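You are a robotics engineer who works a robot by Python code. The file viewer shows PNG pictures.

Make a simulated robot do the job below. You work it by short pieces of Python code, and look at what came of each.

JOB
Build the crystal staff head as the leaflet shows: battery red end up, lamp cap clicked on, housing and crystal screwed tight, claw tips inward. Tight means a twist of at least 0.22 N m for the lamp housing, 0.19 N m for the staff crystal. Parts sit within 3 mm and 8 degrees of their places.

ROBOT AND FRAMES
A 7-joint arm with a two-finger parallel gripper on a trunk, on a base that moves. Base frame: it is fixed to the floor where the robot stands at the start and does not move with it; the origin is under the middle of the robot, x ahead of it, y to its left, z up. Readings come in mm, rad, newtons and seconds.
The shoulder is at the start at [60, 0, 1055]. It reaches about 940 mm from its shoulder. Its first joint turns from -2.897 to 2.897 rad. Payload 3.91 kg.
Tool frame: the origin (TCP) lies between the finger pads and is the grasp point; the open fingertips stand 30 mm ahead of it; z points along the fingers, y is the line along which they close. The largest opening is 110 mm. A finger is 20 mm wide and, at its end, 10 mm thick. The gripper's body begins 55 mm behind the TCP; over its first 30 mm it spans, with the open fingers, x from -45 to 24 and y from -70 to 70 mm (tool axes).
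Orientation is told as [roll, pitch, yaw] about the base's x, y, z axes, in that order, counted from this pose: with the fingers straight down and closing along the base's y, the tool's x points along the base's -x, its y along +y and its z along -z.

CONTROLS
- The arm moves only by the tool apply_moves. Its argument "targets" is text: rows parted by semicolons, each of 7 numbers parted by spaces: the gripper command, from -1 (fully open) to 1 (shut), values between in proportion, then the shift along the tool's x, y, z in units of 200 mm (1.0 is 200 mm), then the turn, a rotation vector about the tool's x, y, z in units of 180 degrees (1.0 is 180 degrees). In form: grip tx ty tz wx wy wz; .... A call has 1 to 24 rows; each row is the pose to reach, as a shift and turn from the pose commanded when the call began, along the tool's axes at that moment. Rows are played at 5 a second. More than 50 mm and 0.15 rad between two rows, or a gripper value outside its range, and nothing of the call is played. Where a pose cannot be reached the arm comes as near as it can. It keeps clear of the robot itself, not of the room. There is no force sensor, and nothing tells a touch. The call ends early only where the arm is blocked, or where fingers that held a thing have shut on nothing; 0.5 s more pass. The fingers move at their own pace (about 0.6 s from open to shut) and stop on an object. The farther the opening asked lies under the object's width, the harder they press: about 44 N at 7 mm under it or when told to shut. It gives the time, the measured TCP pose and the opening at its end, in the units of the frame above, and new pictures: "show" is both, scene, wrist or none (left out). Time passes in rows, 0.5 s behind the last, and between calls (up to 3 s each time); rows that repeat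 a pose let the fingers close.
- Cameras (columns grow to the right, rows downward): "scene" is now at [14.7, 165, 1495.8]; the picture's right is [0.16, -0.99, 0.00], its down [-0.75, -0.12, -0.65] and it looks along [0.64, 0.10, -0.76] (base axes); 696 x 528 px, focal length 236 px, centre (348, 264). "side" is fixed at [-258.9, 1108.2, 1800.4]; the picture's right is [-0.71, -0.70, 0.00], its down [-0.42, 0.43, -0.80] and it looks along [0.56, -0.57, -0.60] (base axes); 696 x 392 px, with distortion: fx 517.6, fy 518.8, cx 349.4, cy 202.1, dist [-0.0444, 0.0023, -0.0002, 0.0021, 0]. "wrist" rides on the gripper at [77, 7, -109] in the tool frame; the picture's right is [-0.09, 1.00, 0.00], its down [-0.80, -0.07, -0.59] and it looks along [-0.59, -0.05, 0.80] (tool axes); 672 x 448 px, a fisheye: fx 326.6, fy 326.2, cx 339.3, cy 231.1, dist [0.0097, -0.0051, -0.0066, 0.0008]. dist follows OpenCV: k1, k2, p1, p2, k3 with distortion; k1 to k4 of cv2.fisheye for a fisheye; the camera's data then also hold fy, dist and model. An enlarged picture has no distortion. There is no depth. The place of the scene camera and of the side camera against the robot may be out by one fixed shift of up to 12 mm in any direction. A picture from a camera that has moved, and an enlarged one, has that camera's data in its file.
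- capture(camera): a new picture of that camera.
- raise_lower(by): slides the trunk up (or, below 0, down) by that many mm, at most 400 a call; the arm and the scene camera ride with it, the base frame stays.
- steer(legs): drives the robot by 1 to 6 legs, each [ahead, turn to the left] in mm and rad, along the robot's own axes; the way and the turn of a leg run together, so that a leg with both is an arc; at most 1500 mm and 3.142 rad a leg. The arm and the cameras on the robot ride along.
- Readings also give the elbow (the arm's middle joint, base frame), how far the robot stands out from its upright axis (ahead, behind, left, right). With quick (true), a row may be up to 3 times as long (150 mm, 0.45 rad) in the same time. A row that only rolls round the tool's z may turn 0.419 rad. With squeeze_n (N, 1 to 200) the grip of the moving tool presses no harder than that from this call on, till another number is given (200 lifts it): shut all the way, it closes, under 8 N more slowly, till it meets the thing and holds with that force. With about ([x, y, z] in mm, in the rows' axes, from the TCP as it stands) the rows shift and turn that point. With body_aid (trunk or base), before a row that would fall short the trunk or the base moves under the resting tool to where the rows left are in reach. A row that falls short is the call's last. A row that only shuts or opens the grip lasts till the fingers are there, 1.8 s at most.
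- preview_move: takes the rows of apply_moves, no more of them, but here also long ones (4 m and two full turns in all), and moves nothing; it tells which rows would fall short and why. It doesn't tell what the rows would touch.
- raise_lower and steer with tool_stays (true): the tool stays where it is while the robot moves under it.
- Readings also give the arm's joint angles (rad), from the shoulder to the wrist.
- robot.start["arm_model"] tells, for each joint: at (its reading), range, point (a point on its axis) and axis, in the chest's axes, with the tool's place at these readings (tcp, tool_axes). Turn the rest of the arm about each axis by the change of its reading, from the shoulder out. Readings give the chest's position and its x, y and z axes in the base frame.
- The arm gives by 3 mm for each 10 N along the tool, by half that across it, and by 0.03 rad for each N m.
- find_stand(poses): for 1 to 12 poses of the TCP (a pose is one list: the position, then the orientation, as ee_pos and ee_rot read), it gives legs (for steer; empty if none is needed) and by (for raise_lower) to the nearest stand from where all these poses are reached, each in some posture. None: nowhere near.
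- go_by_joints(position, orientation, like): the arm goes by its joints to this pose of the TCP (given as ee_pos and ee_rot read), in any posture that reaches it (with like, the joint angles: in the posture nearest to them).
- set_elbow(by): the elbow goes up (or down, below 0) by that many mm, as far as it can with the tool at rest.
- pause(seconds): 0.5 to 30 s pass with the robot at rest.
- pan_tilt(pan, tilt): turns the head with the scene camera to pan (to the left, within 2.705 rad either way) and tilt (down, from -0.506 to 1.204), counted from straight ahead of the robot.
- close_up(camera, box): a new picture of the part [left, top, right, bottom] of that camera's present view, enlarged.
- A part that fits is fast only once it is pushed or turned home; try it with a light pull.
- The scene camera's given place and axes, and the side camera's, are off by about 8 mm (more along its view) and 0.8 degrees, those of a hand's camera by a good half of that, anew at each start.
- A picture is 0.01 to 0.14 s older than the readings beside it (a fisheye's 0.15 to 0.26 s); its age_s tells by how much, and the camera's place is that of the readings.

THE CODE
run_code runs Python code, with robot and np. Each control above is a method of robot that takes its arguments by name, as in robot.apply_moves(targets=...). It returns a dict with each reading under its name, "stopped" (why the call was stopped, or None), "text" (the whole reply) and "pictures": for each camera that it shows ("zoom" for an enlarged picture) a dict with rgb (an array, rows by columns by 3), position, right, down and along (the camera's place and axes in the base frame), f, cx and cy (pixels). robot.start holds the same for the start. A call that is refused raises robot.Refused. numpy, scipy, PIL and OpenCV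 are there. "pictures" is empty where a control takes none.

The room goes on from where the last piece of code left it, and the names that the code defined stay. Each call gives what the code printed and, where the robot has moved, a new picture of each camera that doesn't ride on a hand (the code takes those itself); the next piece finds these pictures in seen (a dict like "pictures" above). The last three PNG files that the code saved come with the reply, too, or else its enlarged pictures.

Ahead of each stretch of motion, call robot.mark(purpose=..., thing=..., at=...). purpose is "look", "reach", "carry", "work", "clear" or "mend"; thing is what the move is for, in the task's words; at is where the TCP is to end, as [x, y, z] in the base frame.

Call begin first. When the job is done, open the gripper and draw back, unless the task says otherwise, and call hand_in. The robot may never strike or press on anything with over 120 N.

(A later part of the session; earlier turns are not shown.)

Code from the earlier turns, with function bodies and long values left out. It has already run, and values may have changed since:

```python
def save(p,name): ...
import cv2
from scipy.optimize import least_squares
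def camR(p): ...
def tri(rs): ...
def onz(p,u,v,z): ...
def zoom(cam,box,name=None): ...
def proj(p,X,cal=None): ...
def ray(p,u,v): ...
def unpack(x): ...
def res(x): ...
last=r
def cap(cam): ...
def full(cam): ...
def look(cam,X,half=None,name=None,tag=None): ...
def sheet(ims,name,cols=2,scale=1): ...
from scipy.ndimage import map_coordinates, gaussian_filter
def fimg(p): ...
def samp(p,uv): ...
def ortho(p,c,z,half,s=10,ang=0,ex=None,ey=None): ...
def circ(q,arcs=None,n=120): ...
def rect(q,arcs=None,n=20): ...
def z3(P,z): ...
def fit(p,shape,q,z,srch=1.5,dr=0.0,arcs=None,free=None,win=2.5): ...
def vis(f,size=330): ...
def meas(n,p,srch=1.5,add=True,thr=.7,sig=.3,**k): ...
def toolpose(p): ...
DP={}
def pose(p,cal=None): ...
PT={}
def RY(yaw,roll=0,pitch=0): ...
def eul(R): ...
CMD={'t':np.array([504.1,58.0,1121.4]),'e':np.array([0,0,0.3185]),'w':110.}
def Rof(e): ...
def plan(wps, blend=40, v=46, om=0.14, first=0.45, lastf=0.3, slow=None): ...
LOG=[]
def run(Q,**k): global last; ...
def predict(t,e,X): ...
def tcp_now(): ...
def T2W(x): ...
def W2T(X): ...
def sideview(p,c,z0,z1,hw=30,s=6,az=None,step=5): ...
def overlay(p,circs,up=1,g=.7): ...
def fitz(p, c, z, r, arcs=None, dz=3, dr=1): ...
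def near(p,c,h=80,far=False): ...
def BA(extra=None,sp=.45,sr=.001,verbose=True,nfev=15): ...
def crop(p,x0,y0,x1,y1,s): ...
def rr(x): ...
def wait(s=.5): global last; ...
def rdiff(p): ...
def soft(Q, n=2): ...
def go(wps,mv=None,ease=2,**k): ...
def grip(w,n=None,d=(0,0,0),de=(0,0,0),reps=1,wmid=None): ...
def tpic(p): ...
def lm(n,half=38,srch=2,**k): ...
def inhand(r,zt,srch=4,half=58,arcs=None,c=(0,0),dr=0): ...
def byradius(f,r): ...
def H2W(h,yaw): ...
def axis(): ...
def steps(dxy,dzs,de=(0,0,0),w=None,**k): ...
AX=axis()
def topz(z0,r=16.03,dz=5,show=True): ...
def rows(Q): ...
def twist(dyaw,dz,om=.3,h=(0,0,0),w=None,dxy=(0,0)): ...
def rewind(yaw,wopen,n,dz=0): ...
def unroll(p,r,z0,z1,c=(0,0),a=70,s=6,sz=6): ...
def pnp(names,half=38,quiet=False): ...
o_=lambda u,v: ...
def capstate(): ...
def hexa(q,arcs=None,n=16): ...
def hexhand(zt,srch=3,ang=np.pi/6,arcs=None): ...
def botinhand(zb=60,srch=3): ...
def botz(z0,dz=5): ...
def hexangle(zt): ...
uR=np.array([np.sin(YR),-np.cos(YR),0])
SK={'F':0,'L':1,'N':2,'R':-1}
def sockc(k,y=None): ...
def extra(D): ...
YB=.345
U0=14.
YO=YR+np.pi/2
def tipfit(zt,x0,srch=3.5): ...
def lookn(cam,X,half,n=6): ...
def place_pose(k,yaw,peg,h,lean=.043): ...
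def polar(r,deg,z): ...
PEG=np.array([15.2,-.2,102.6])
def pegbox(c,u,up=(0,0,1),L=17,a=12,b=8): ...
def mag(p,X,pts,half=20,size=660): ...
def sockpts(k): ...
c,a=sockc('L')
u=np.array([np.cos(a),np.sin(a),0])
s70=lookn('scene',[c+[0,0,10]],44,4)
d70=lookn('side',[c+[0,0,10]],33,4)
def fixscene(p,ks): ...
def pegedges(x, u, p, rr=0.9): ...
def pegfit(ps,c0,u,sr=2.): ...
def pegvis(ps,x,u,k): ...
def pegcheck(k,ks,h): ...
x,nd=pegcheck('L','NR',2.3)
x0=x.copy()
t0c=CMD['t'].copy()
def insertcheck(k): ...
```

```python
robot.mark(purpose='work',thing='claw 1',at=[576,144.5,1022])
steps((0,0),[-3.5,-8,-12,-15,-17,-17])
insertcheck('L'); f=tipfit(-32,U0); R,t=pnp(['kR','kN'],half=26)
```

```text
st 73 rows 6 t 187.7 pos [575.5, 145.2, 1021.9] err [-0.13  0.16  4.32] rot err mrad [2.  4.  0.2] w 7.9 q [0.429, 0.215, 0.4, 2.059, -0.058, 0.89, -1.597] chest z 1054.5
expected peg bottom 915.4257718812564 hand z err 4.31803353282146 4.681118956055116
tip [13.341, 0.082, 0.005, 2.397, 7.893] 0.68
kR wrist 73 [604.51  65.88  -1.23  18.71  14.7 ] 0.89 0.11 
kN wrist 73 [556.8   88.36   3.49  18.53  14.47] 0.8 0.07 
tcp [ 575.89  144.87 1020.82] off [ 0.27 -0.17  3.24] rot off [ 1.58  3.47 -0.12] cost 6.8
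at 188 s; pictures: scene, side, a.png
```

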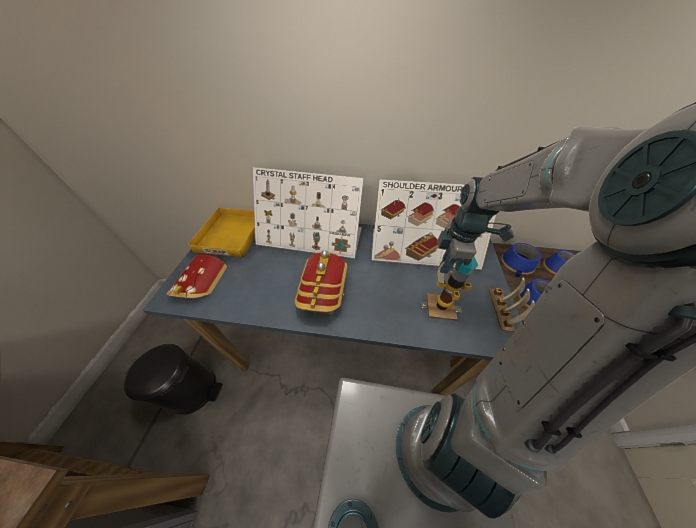

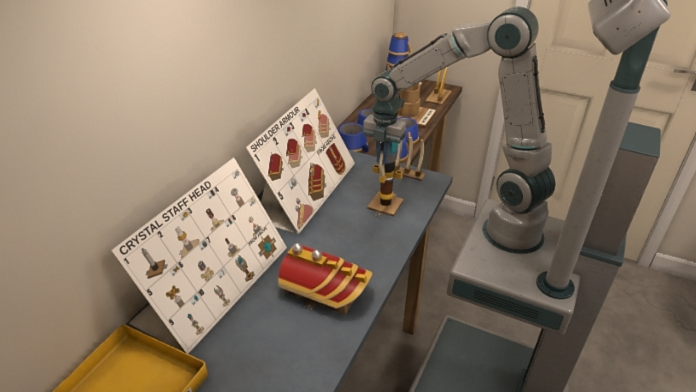

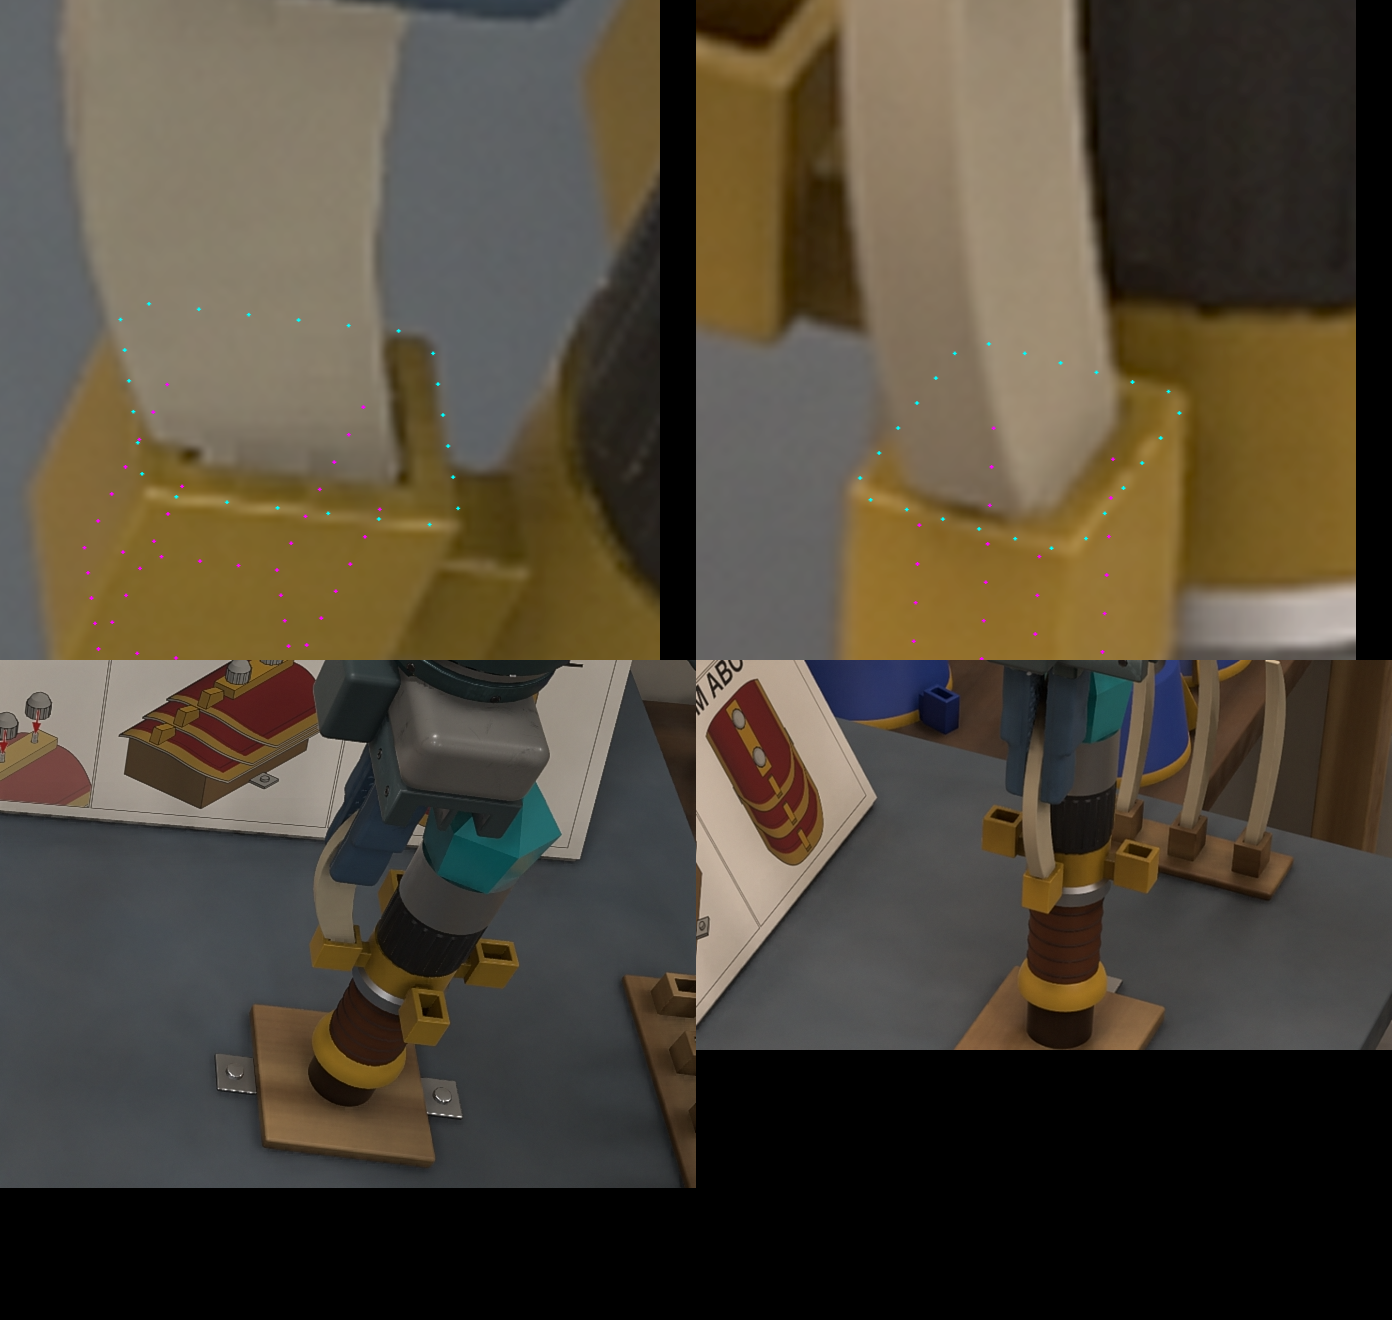

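```python
wa=look('wrist',[*AX,1060],40); da_=look('side',[sockc('L')[0]+[0,0,40]],33)
steps((0,0),[3,5.5,6.6,6.6,6.6])
R,t=pnp(['kR','kN'],half=26); f=tipfit(-32,U0); wb=look('wrist',[*AX,1060],40); db_=look('side',[sockc('L')[0]+[0,0,40]],33)
c=sockc('L')[0]; sheet([mag(da_,c+[0,0,25],[sockpts('L')],40),mag(db_,c+[0,0,25],[sockpts('L')],40)],'a.png')
```

```text
st 74 rows 5 t 188.8 pos [576.0, 145.6, 1023.5] err [ 0.37  0.56 -0.68] rot err mrad [6.  2.  0.2] w 7.9 q [0.431, 0.213, 0.4, 2.058, -0.052, 0.895, -1.604] chest z 1055.2
kR wrist 74 [605.26  65.62  -1.23  18.7   14.7 ] 0.85 0.1 
kN wrist 74 [557.46  88.06   3.49  18.39  14.47] 0.95 0.08 
tcp [ 576.17  144.99 1021.44] off [ 0.54 -0.05 -2.75] rot off [ 5.61  1.35 -0.77] cost 12.1
tip [13.344, 0.086, 0.007, 2.409, 7.884] 0.68
at 189 s; pictures: scene, side, a.png
```

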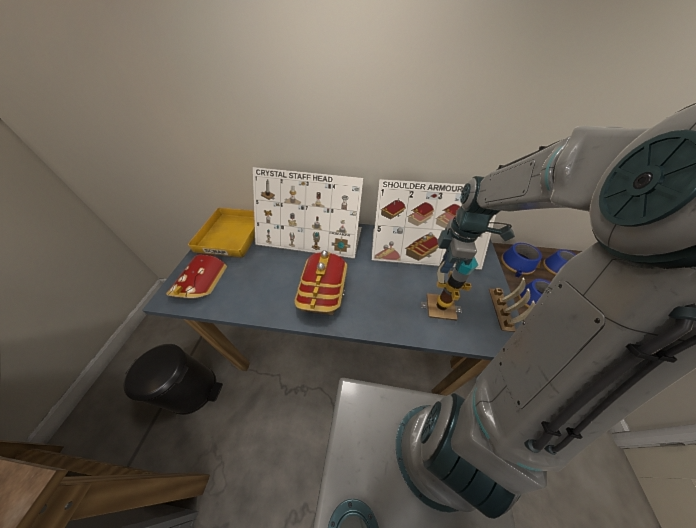

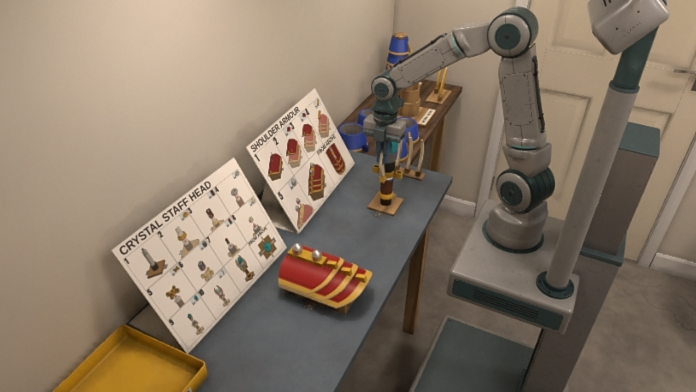

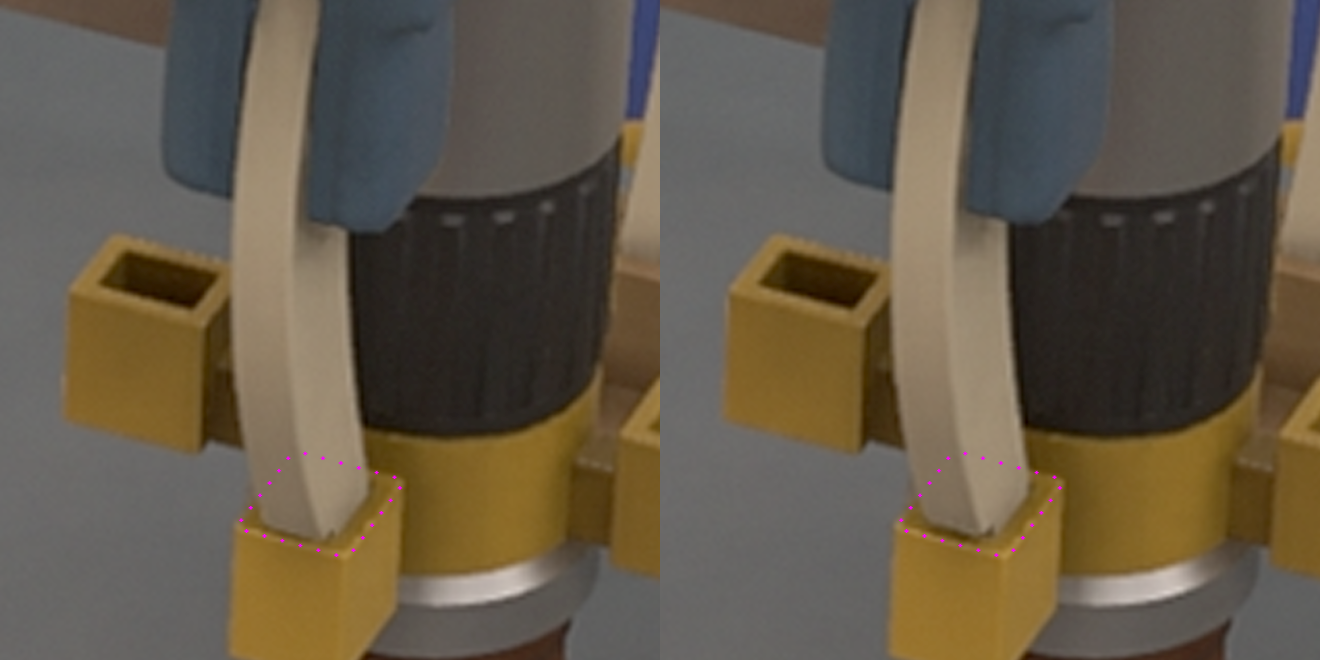

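```python
steps((0,0),[-3,-7,-10,-11,-11])
R,t=pnp(['kR','kN'],half=26); f=tipfit(-32,U0); dc_=look('side',[sockc('L')[0]+[0,0,40]],33)
sheet([mag(da_,c+[0,0,5],[sockpts('L')],20),mag(dc_,c+[0,0,5],[sockpts('L')],20)],'a.png')
```

```text
st 75 rows 5 t 189.9 pos [575.8, 146.2, 1022.6] err [0.17 1.16 9.42] rot err mrad [1.  4.  1.2] w 7.9 q [0.429, 0.218, 0.398, 2.058, -0.058, 0.89, -1.599] chest z 1055.0
kR wrist 75 [604.55  65.64  -1.23  18.87  14.94] 0.9 0.2 
kN wrist 75 [557.58  87.75   3.49  18.84  14.77] 0.99 0.09 
tcp [ 575.91  145.04 1022.3 ] off [ 0.28 -0.01  9.11] rot off [1.38 4.92 0.44] cost 4.7
tip [13.336, 0.093, 0.004, 2.397, 7.906] 0.69
at 190 s; pictures: scene, side, a.png
```

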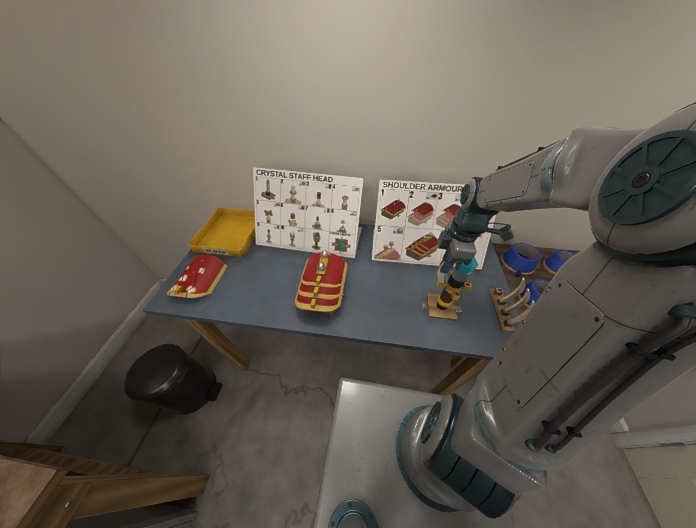

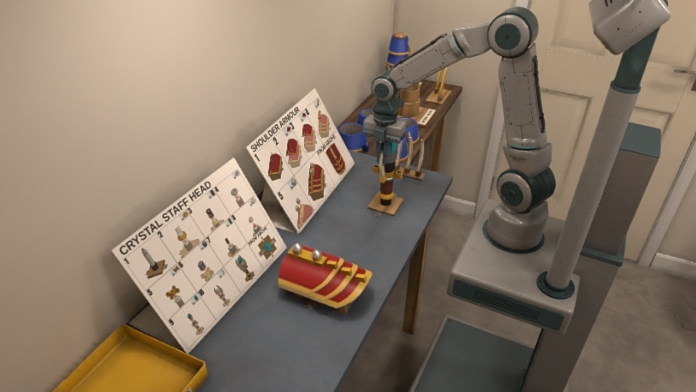

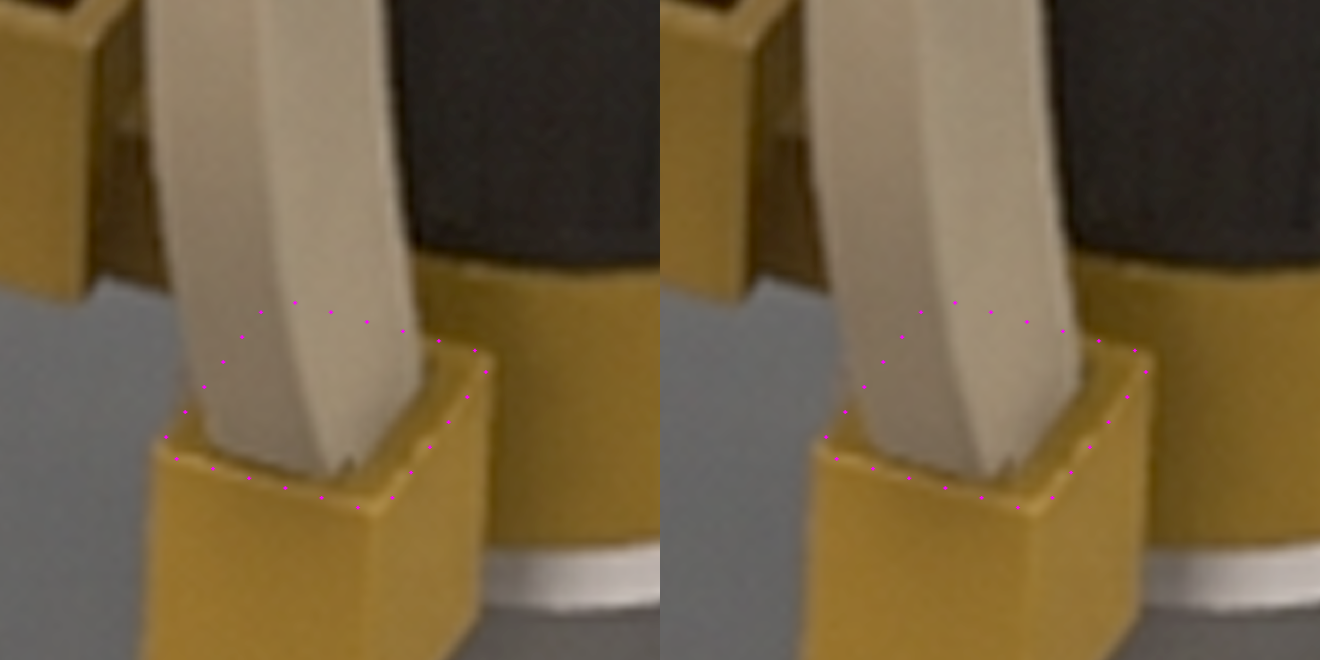

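```python
robot.mark(purpose='clear',thing='claw 1',at=[576,145,1112])
run([np.r_[CMD['t']+[0,0,dz],CMD['e'],w] for dz,w in((5,0),(8.5,0),(8.5,26))])
f=tipfit(-32,11,5)
g=PT['t2']+U0*uR; robot.mark(purpose='reach',thing='claw 2',at=[float(g[0]),float(g[1]),910])
o=np.array([1.3,-.3,0])
Q=soft(plan([(np.r_[CMD['t'][:2],1118],CMD['e'],26),(np.array([g[0],g[1],1110])-o,YO,26),(np.array([g[0],g[1],985])-o,YO,26)],blend=[18,70]))
pv=robot.preview_move(targets=rows(Q))['text']; print(pv); assert 'every row' in pv
run(Q)
p=cap('wrist'); zt=(last['ee_pos'][2]+toolpose(p)[1][2]+2*CMD['t'][2])/4-942.05; f=tipfit(zt,-U0)
s77=look('scene',[[*AX,1060],[*AX,880]],44); d77=look('side',[[*AX,1070],[*AX,920]],33)
sheet([vis(f,448),p,s77,d77],'a.png')
```

```text
st 76 rows 3 t 190.8 pos [576.1, 144.6, 1021.7] err [ 0.47 -0.44  0.02] rot err mrad [ 5.   1.  -2.8] w 25.7 q [0.431, 0.216, 0.398, 2.059, -0.054, 0.892, -1.602] chest z 1054.6
tip [12.781, -2.184, -0.157, 1.634, 7.268] 0.39
every row is in reach
st 77 rows 15 t 193.9 pos [702.0, -91.3, 985.1] err [-0.01 -1.25  0.1 ] rot err mrad [-1.   -2.    4.81] w 25.7 q [0.733, 0.546, 0.23, 1.651, -0.143, 0.962, -2.051] chest z 1053.5
tip [-15.587, 0.272, 0.001, 2.752, 7.942] 0.8
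at 194 s; pictures: scene, side, a.png
```

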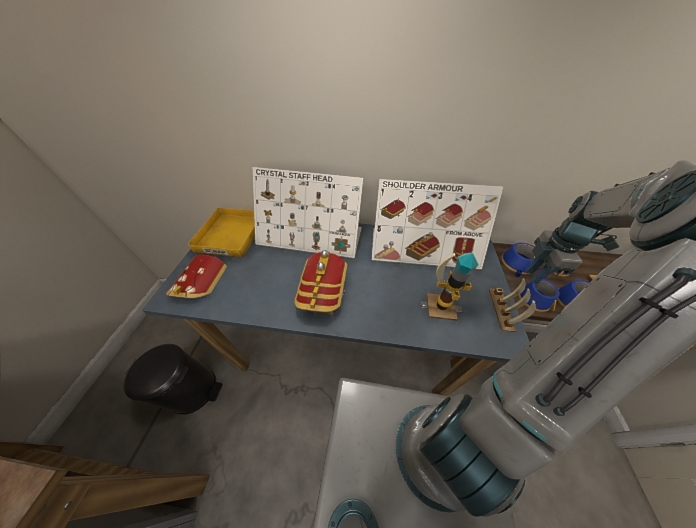

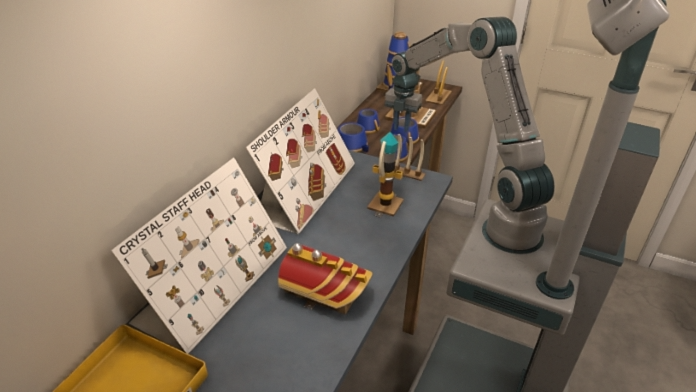

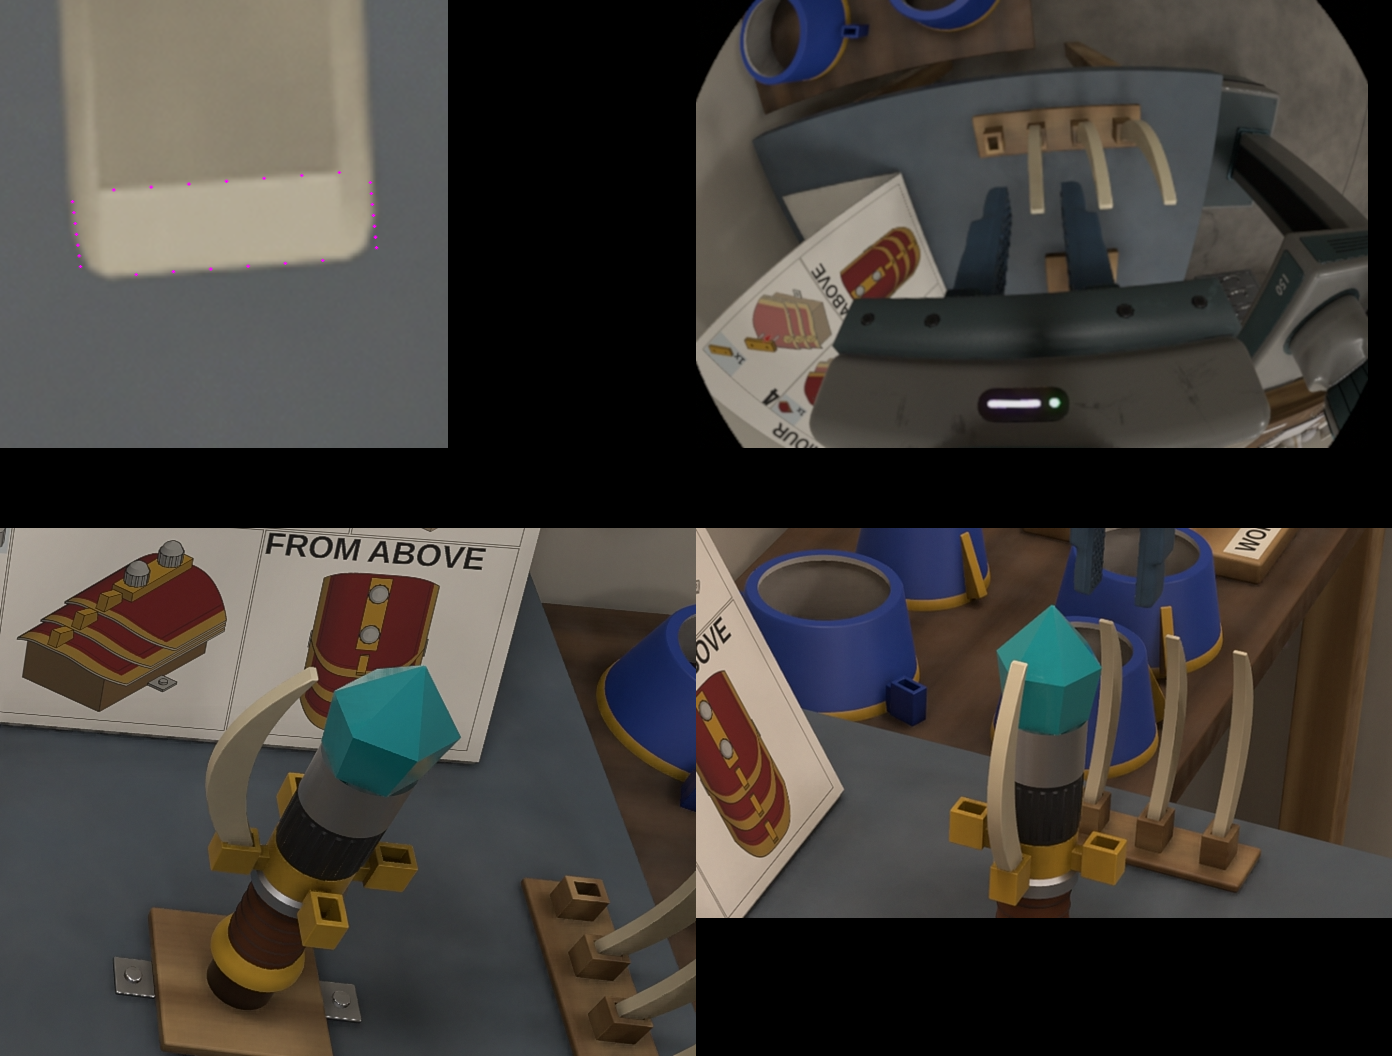

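```python
print(np.round(CMD['t'],2),CMD['e'].tolist(),YO,YB,SK,PEG)
for n,q,r in LOG[-14:]:
    print(n,np.round(q,3).tolist(),r['ee_pos'],r['ee_rot'],r['gripper_width'])
w=full('wrist'); sheet([w,full('scene')],'a.png')
```

```text
[702.01 -90.05 985.  ] [0.0, 0.0, 1.913189824698267] 1.913189824698267 0.345 {'F': 0, 'L': 1, 'N': 2, 'R': -1} [ 15.2  -0.2 102.6]
64 [590.993, 99.819, 1031.965, 0.0, 0.0, -2.142, 0.0] [592.0, 99.0, 1031.2] [0.001, -0.006, -2.128] 52.6
65 [590.993, 99.819, 1031.965, 0.0, 0.0, -2.142, 74.0] [591.7, 99.5, 1030.8] [0.001, -0.005, -2.14] 74.0
66 [739.468, -76.427, 985.0, 0.0, 0.0, -1.228, 27.0] [741.0, -76.3, 984.3] [-0.004, -0.001, -1.227] 30.0
67 [739.468, -76.427, 910.3, 0.001, 0.0, -1.226, 22.0] [740.9, -76.8, 911.3] [-0.004, -0.001, -1.227] 23.6
68 [740.222, -76.159, 910.3, 0.001, 0.0, -1.226, 0.0] [741.5, -76.3, 910.3] [0.004, 0.001, -1.226] 7.9
69 [740.222, -76.159, 951.3, 0.001, 0.0, -1.226, 0.0] [740.2, -76.4, 950.8] [0.004, 0.001, -1.226] 7.9
70 [574.884, 144.743, 1044.082, 0.0, -0.043, 1.916, 0.0] [574.9, 145.2, 1043.7] [0.006, -0.042, 1.917] 7.9
71 [576.126, 144.942, 1041.082, 0.0, -0.043, 1.916, 0.0] [576.4, 145.0, 1040.9] [0.006, -0.042, 1.915] 7.9
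72 [575.626, 145.042, 1034.582, 0.0, -0.043, 1.916, 0.0] [577.5, 145.4, 1035.7] [0.006, -0.042, 1.915] 7.9
73 [575.626, 145.042, 1017.582, 0.0, -0.043, 1.916, 0.0] [575.5, 145.2, 1021.9] [0.002, -0.039, 1.916] 7.9
74 [575.626, 145.042, 1024.182, 0.0, -0.043, 1.916, 0.0] [576.0, 145.6, 1023.5] [0.006, -0.041, 1.916] 7.9
75 [575.626, 145.042, 1013.182, 0.0, -0.043, 1.916, 0.0] [575.8, 146.2, 1022.6] [0.001, -0.039, 1.917] 7.9
76 [575.626, 145.042, 1021.682, 0.0, -0.043, 1.916, 26.0] [576.1, 144.6, 1021.7] [0.005, -0.042, 1.913] 25.7
77 [702.007, -90.052, 985.0, 0.0, 0.0, 1.913, 26.0] [702.0, -91.3, 985.1] [-0.001, -0.002, 1.918] 25.7
at 194 s; pictures: a.png
```

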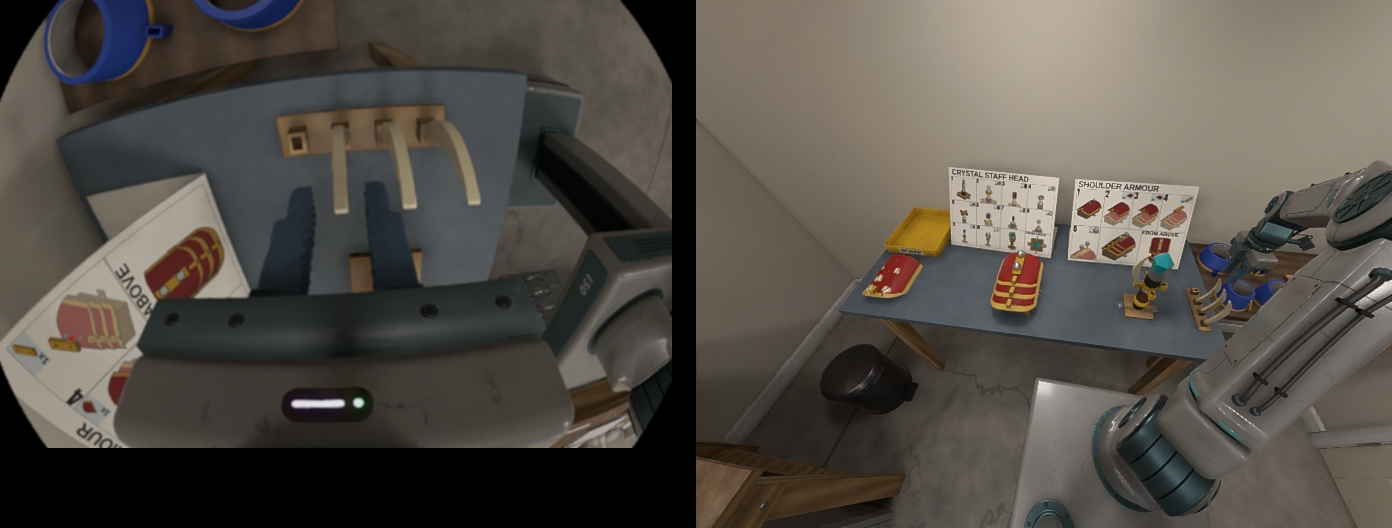

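```python
tg=CMD['t']+H2W([-1.3,-.3,0],YO); tg[2]=910.3
robot.mark(purpose='reach',thing='claw 2',at=[float(v) for v in tg])
go([(tg,YO,22)],v=22)
f=tipfit(-32,-14)
print(tcp_now()[1])
sheet([full('wrist'),f['w']],'a.png')
```

```text
st 78 rows 8 t 195.7 pos [700.7, -89.7, 909.3] err [-0.59 -0.77 -1.  ] rot err mrad [ 1.   -2.    4.81] w 22.4 q [0.716, 0.654, 0.209, 1.712, -0.176, 0.796, -2.023] chest z 1053.5
tip [-14.578, 1.652, -0.092, 2.2, 7.141] 0.0
[701.88 -89.25 911.06]
at 196 s; pictures: scene, side, a.png
```

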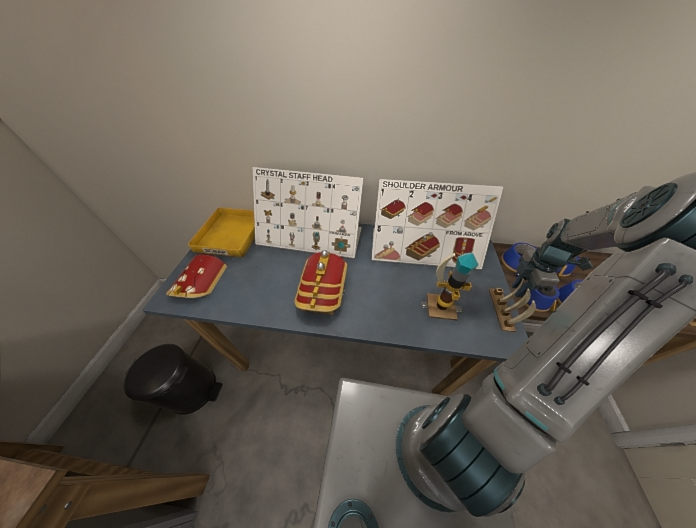

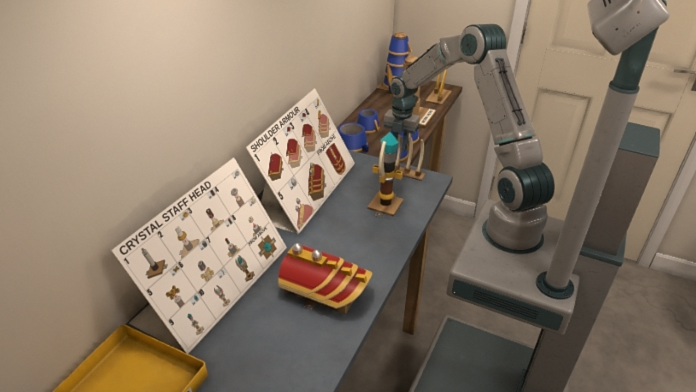

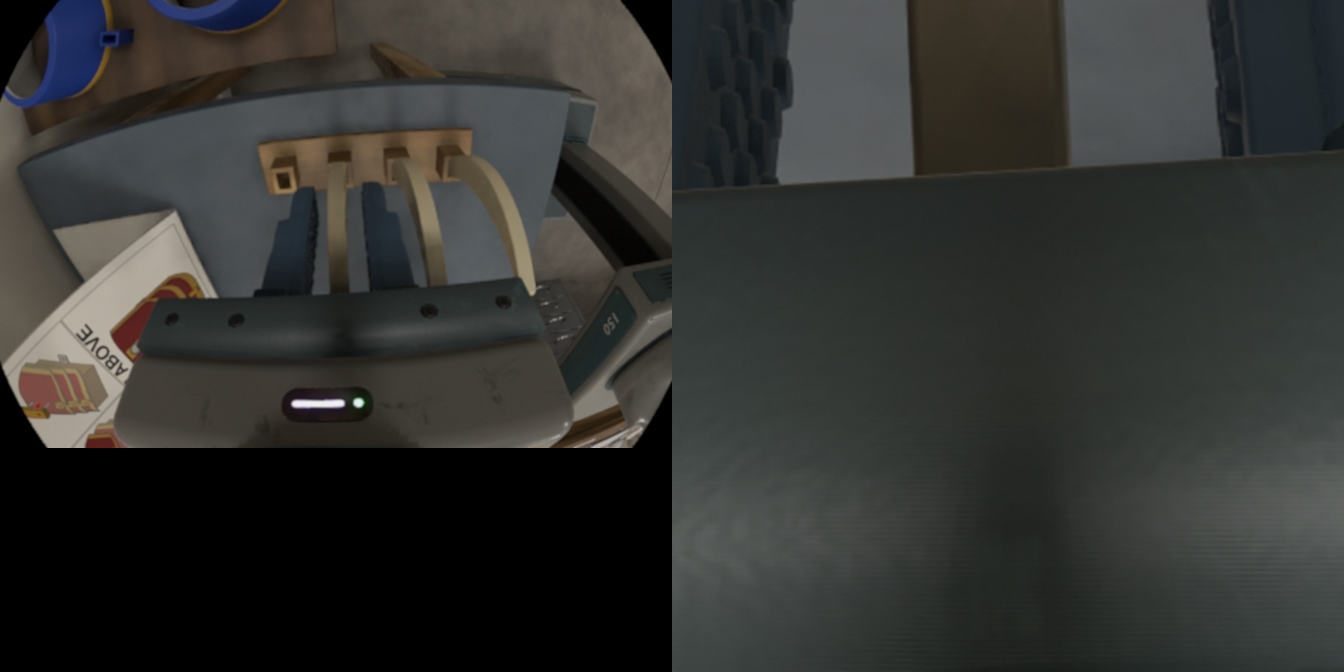

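```python
w=look('wrist',T2W([0,0,40]),75); tp=tpic(w)
im=w['rgb'].copy()
im=(255*(im/255.)**.7).astype(np.uint8)
for y in(-4,4):
    for (x,z) in [(-2,12),(3,0),(7,-15),(8,-30),(6,-45),(0,-65),(-9,-85)]:
        u=proj(tp,np.array([x,y,z],float)); cv2.circle(im,tuple(int(v*8) for v in u),12,(255,0,255),-1,cv2.LINE_AA,3)
for y in(-11.2,11.2):
    for (x,z) in [(10,12),(10,0),(10,-15),(10,-30),(-10,0),(-10,-15)]:
        u=proj(tp,np.array([x,y,z],float)); cv2.circle(im,tuple(int(v*8) for v in u),12,(0,255,255),-1,cv2.LINE_AA,3)
sheet([im],'a.png',1,2)
```

```text
at 196 s; pictures: a.png
```

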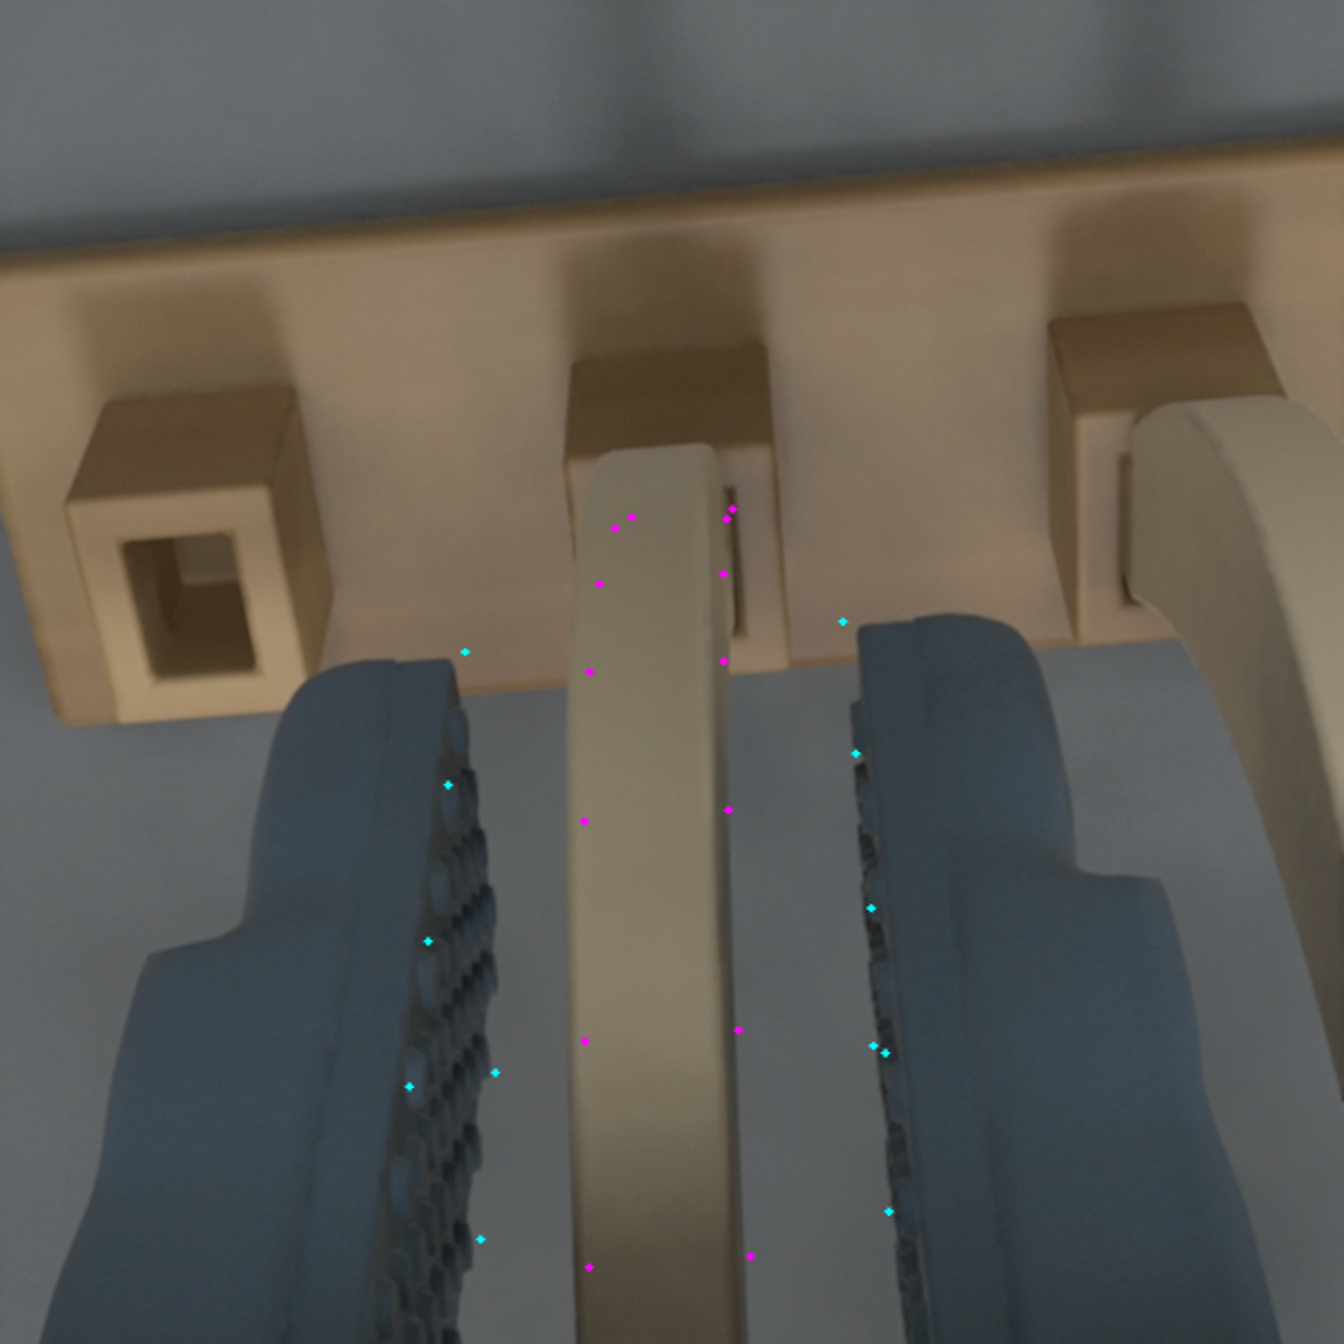

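```python
def bp(p,uv,z):
    R,t=pose(p); d=R@np.array([(uv[0]-p['cx'])/p['f'],(uv[1]-p['cy'])/p['f'],1]); return t+d*(z-t[2])/d[2]
for z in(-83,-86,-88):
    A=np.array([bp(tp,(np.array(u)+.5)/2-.5,z) for u in [(566,461),(774,446),(791,665)]]); B=np.array([bp(tp,(np.array(u)+.5)/2-.5,z) for u in [(122,541),(233,531),(258,672),(153,680)]])
    print(z,A.round(1).tolist(),'ctr',((A[0]+A[2])/2).round(2),'s1',B.mean(0).round(2),np.linalg.norm(np.diff(B,axis=0),axis=1))
print({k:np.round(v,1).tolist() for k,v in PT.items() if k[0] in 'tkr'})
PEGO=np.array([-15.5,0,102.6])
for k,yaw in(('F',YB+np.pi),('N',YB),('R',YB+np.pi/2)):
    t,e=place_pose(k,yaw,PEGO,4.5); print(k,t,e)
t,e=place_pose('F',YB+np.pi,PEGO,4.5)
Q=plan([(CMD['t']+[0,0,60],YO,0),(polar(115,-5,1075),None,0),(t+[0,0,28],e,0),(t,e,0),(t-[0,0,25],e,0)],blend=35)
print(len(Q)); r=robot.preview_move(targets=rows(Q)); print(r['text'])
```

```text
-83 [[-2.9, 8.4, -83.0], [-3.1, -7.7, -83.0], [-22.3, -7.7, -83.0]] ctr [-12.57   0.35 -83.  ] s1 [-12.71  39.77 -83.  ] [ 8.89 12.64  8.68]
-86 [[-4.2, 8.7, -86.0], [-4.4, -7.7, -86.0], [-24.0, -7.7, -86.0]] ctr [-14.1    0.49 -86.  ] s1 [-14.25  40.51 -86.  ] [ 9.03 12.83  8.81]
-88 [[-5.2, 8.9, -88.0], [-5.4, -7.7, -88.0], [-25.1, -7.7, -88.0]] ctr [-15.12   0.58 -88.  ] s1 [-15.27  41.   -88.  ] [ 9.12 12.96  8.9 ]
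{'t1': [736.3, -63.6, 942.0], 't2': [698.6, -77.2, 942.0], 't3': [660.7, -90.5, 942.1], 't4': [623.1, -104.0, 942.1], 'tc': [539.7, -190.5, 796.3], 'tabL': [573.4, 151.6, 801.0], 'tabR': [611.6, 46.0, 801.0], 'top': [592.6, 98.9, 980.4], 'k51': [593.0, 99.6, 1008.3], 'kF': [627.5, 112.1, 936.0], 'kL': [579.9, 134.4, 936.0], 'kN': [557.7, 87.0, 936.0], 'kR': [605.0, 64.7, 936.0]}
F [ 637.77  115.81 1044.09] [0.   0.04 3.49]
N [ 547.29   83.29 1044.09] [0.   0.04 0.34]
R [ 608.79   54.31 1044.09] [0.   0.04 1.92]
16
every row is in reach
at 196 s; pictures: scene, side
```

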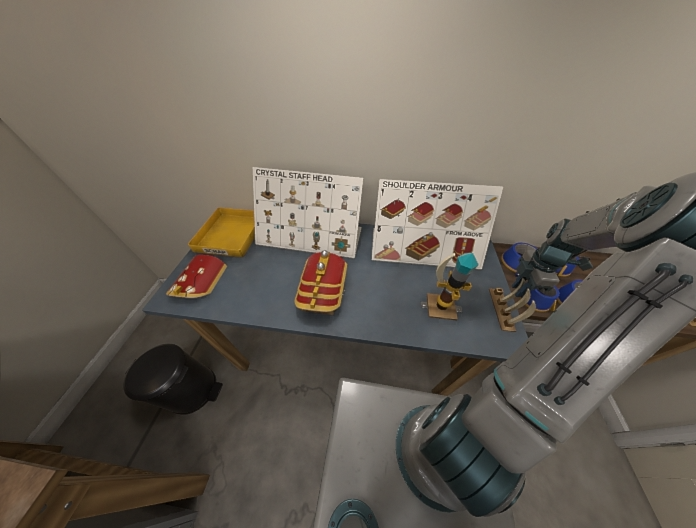

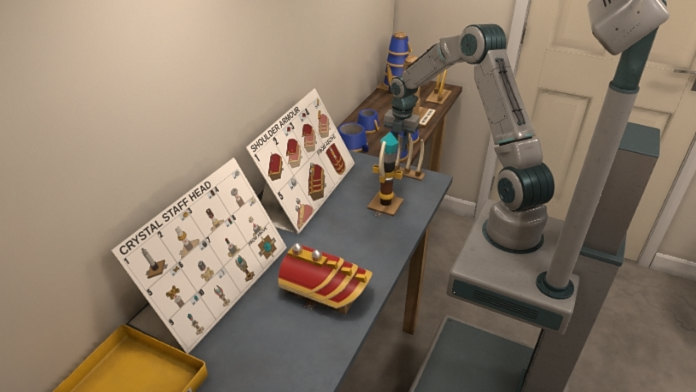

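```python
def tri2(a,ua,b,ub,X0):
    return least_squares(lambda X:np.r_[proj(a,X)-ua,proj(b,X)-ub],np.array(X0,float))
s=tri2(full('scene'),(503,186),full('side'),(316,89),[800,100,1000]); print('leaflet corner',s.x,s.fun)
grip(0,28,d=H2W([0,.35,0],YO),wmid=18,reps=2)
Tg=tcp_now(); print(Tg[1])
w0=look('wrist',T2W([0,0,60]),60)
robot.mark(purpose='carry',thing='claw 2',at=[637.8,115.8,1022.0])
sheet([w0],'a.png',1,2)
```

```text
leaflet corner [ 959.36   58.03 1066.78] [-0.28  0.68 -0.15 -0.8 ]
st 79 rows 3 t 197.3 pos [701.6, -88.8, 910.3] err [-0.02  0.01  0.  ] rot err mrad [-3.    1.    3.81] w 7.7 q [0.717, 0.653, 0.211, 1.712, -0.175, 0.796, -2.023] chest z 1053.5
[702.64 -90.   910.6 ]
at 197 s; pictures: scene, side, a.png
```

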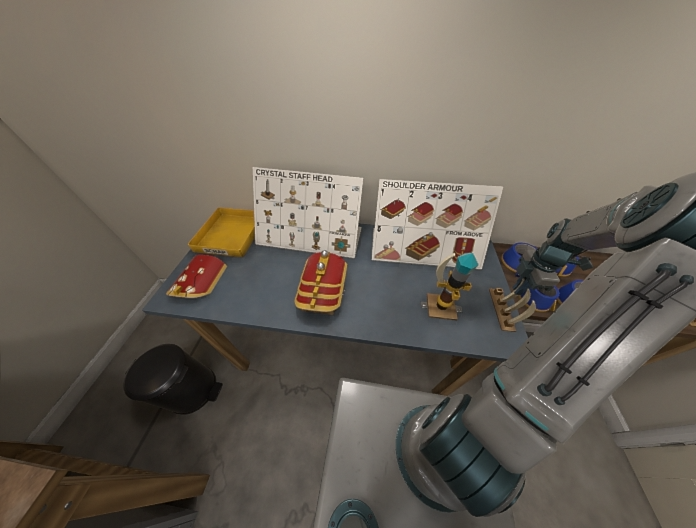

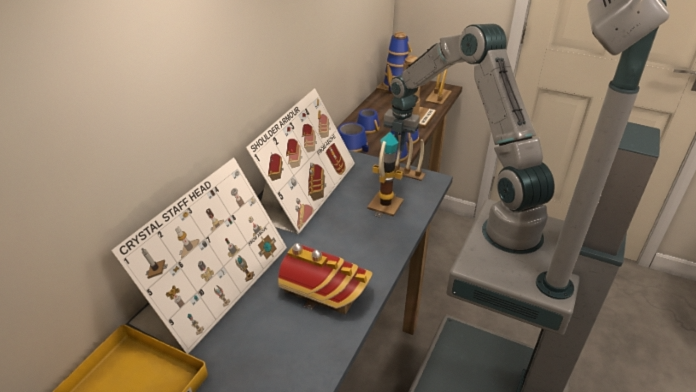

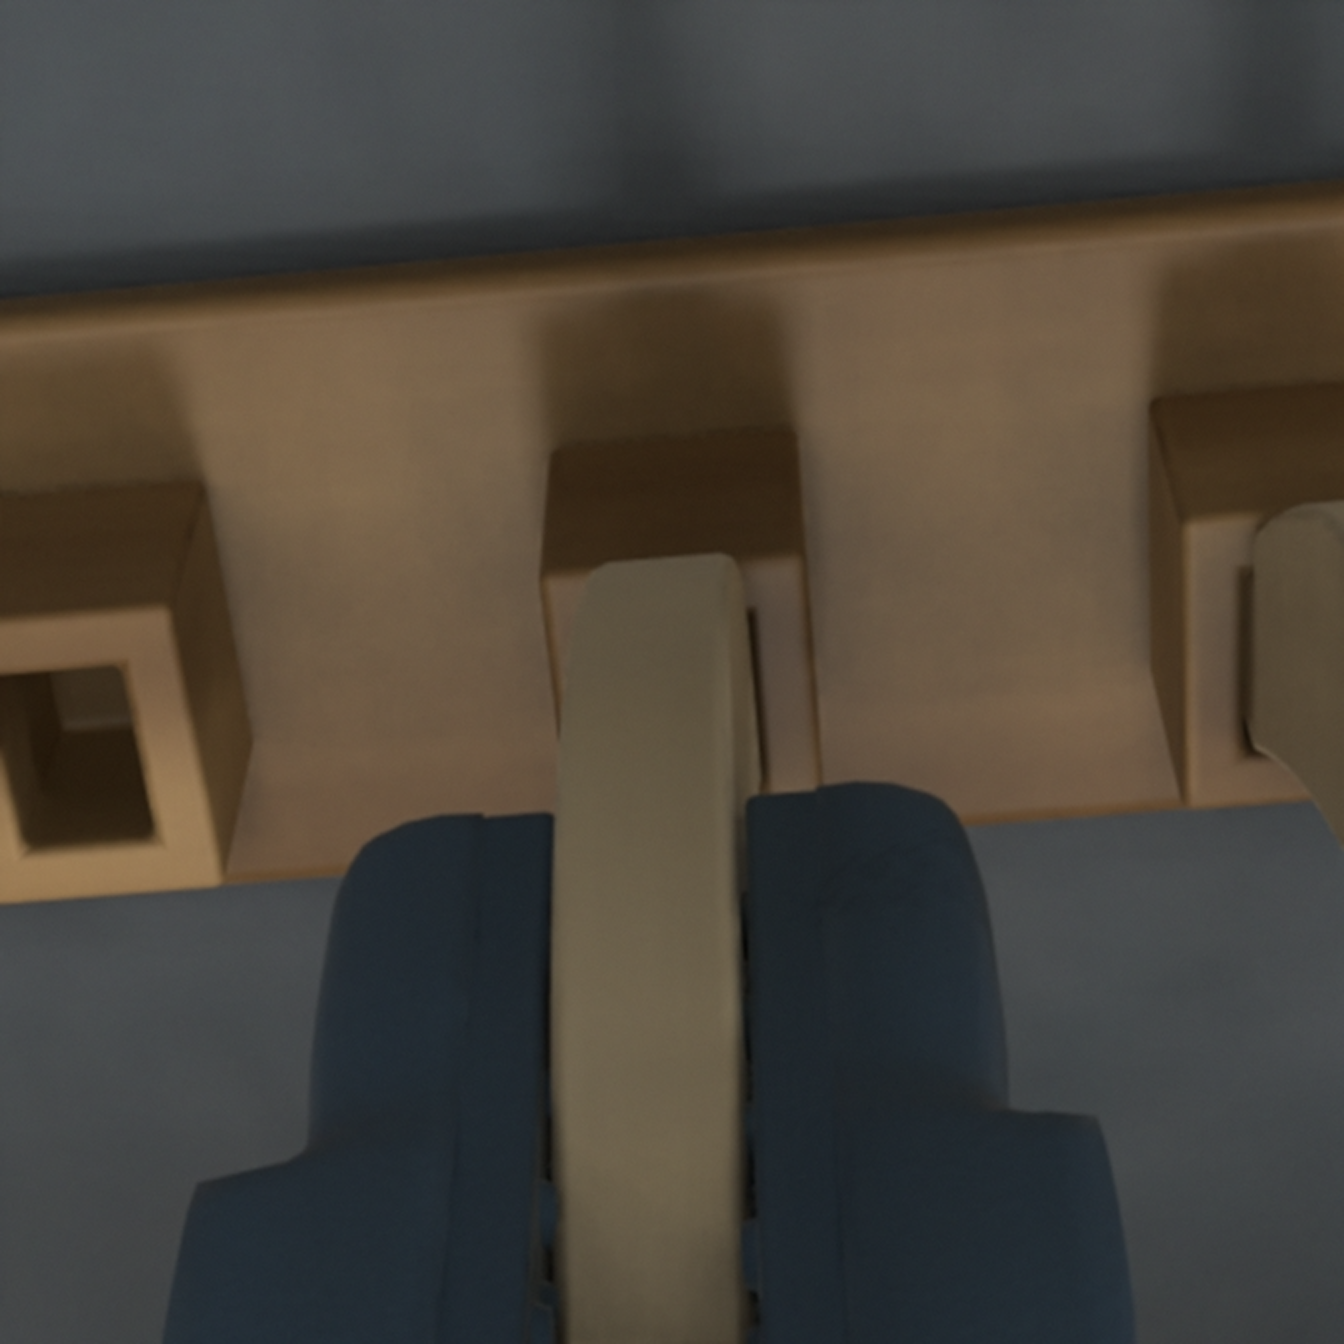

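```python
tp0=tpic(w0); A=np.array([bp(tp0,(np.array(u)+.5)/2-.5,-86) for u in [(540,575),(804,556)]]); print(A)
PEG2=np.array([A[:,0].mean()-9.8-.35,-A[:,1].mean(),102.6]); print(PEG2)
t,e=place_pose('F',YB+np.pi,PEG2,5.); t=t-[.7,-.3,0]
Q=plan([(CMD['t']+[0,0,58],YO,0),(polar(112,-12,1066),YO+1.25,0),(t+[8,2,30],e,0),(t,e,0)],blend=[30,45,16],slow=[(24,10),(-16,12)])
Q=soft(Q); print(len(Q)); print(np.round(Q,2))
print(robot.preview_move(targets=rows(Q))['text'])
```

```text
[[ -4.11   8.64 -86.  ]
 [ -4.33  -7.87 -86.  ]]
[-14.37  -0.39 102.6 ]
20
[[ 701.62  -88.81  914.49    0.      0.      1.91    0.  ]
 [ 701.62  -88.81  922.15    0.      0.      1.91    0.  ]
 [ 701.62  -88.81  931.95    0.      0.      1.91    0.  ]
 [ 701.64  -80.92  966.97    0.      0.      1.97    0.  ]
 [ 701.69  -62.75  983.73    0.      0.      2.11    0.  ]
 [ 701.74  -44.57  994.48    0.      0.      2.25    0.  ]
 [ 701.79  -26.4  1005.24    0.      0.      2.39    0.  ]
 [ 701.84   -8.22 1016.      0.      0.      2.52    0.  ]
 [ 701.9     9.95 1026.75    0.      0.      2.66    0.  ]
 [ 701.95   28.13 1037.51    0.      0.      2.8     0.  ]
 [ 701.6    46.29 1048.15    0.      0.      2.94    0.  ]
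 [ 697.85   64.36 1057.81    0.      0.      3.07    0.  ]
 [ 688.34   82.25 1065.8     0.      0.01    3.21    0.  ]
 [ 668.93   99.78 1070.89    0.      0.02    3.35    0.  ]
 [ 643.84  115.85 1067.59    0.      0.04    3.48    0.  ]
 [ 638.57  115.97 1053.67    0.      0.04    3.49    0.  ]
 [ 637.    115.58 1047.77    0.      0.04    3.49    0.  ]
 [ 636.31  115.41 1045.19    0.      0.04    3.49    0.  ]
 [ 636.15  115.37 1044.58    0.      0.04    3.49    0.  ]
 [ 636.14  115.36 1044.55    0.      0.04    3.49    0.  ]]
every row is in reach
at 197 s; pictures: scene, side
```

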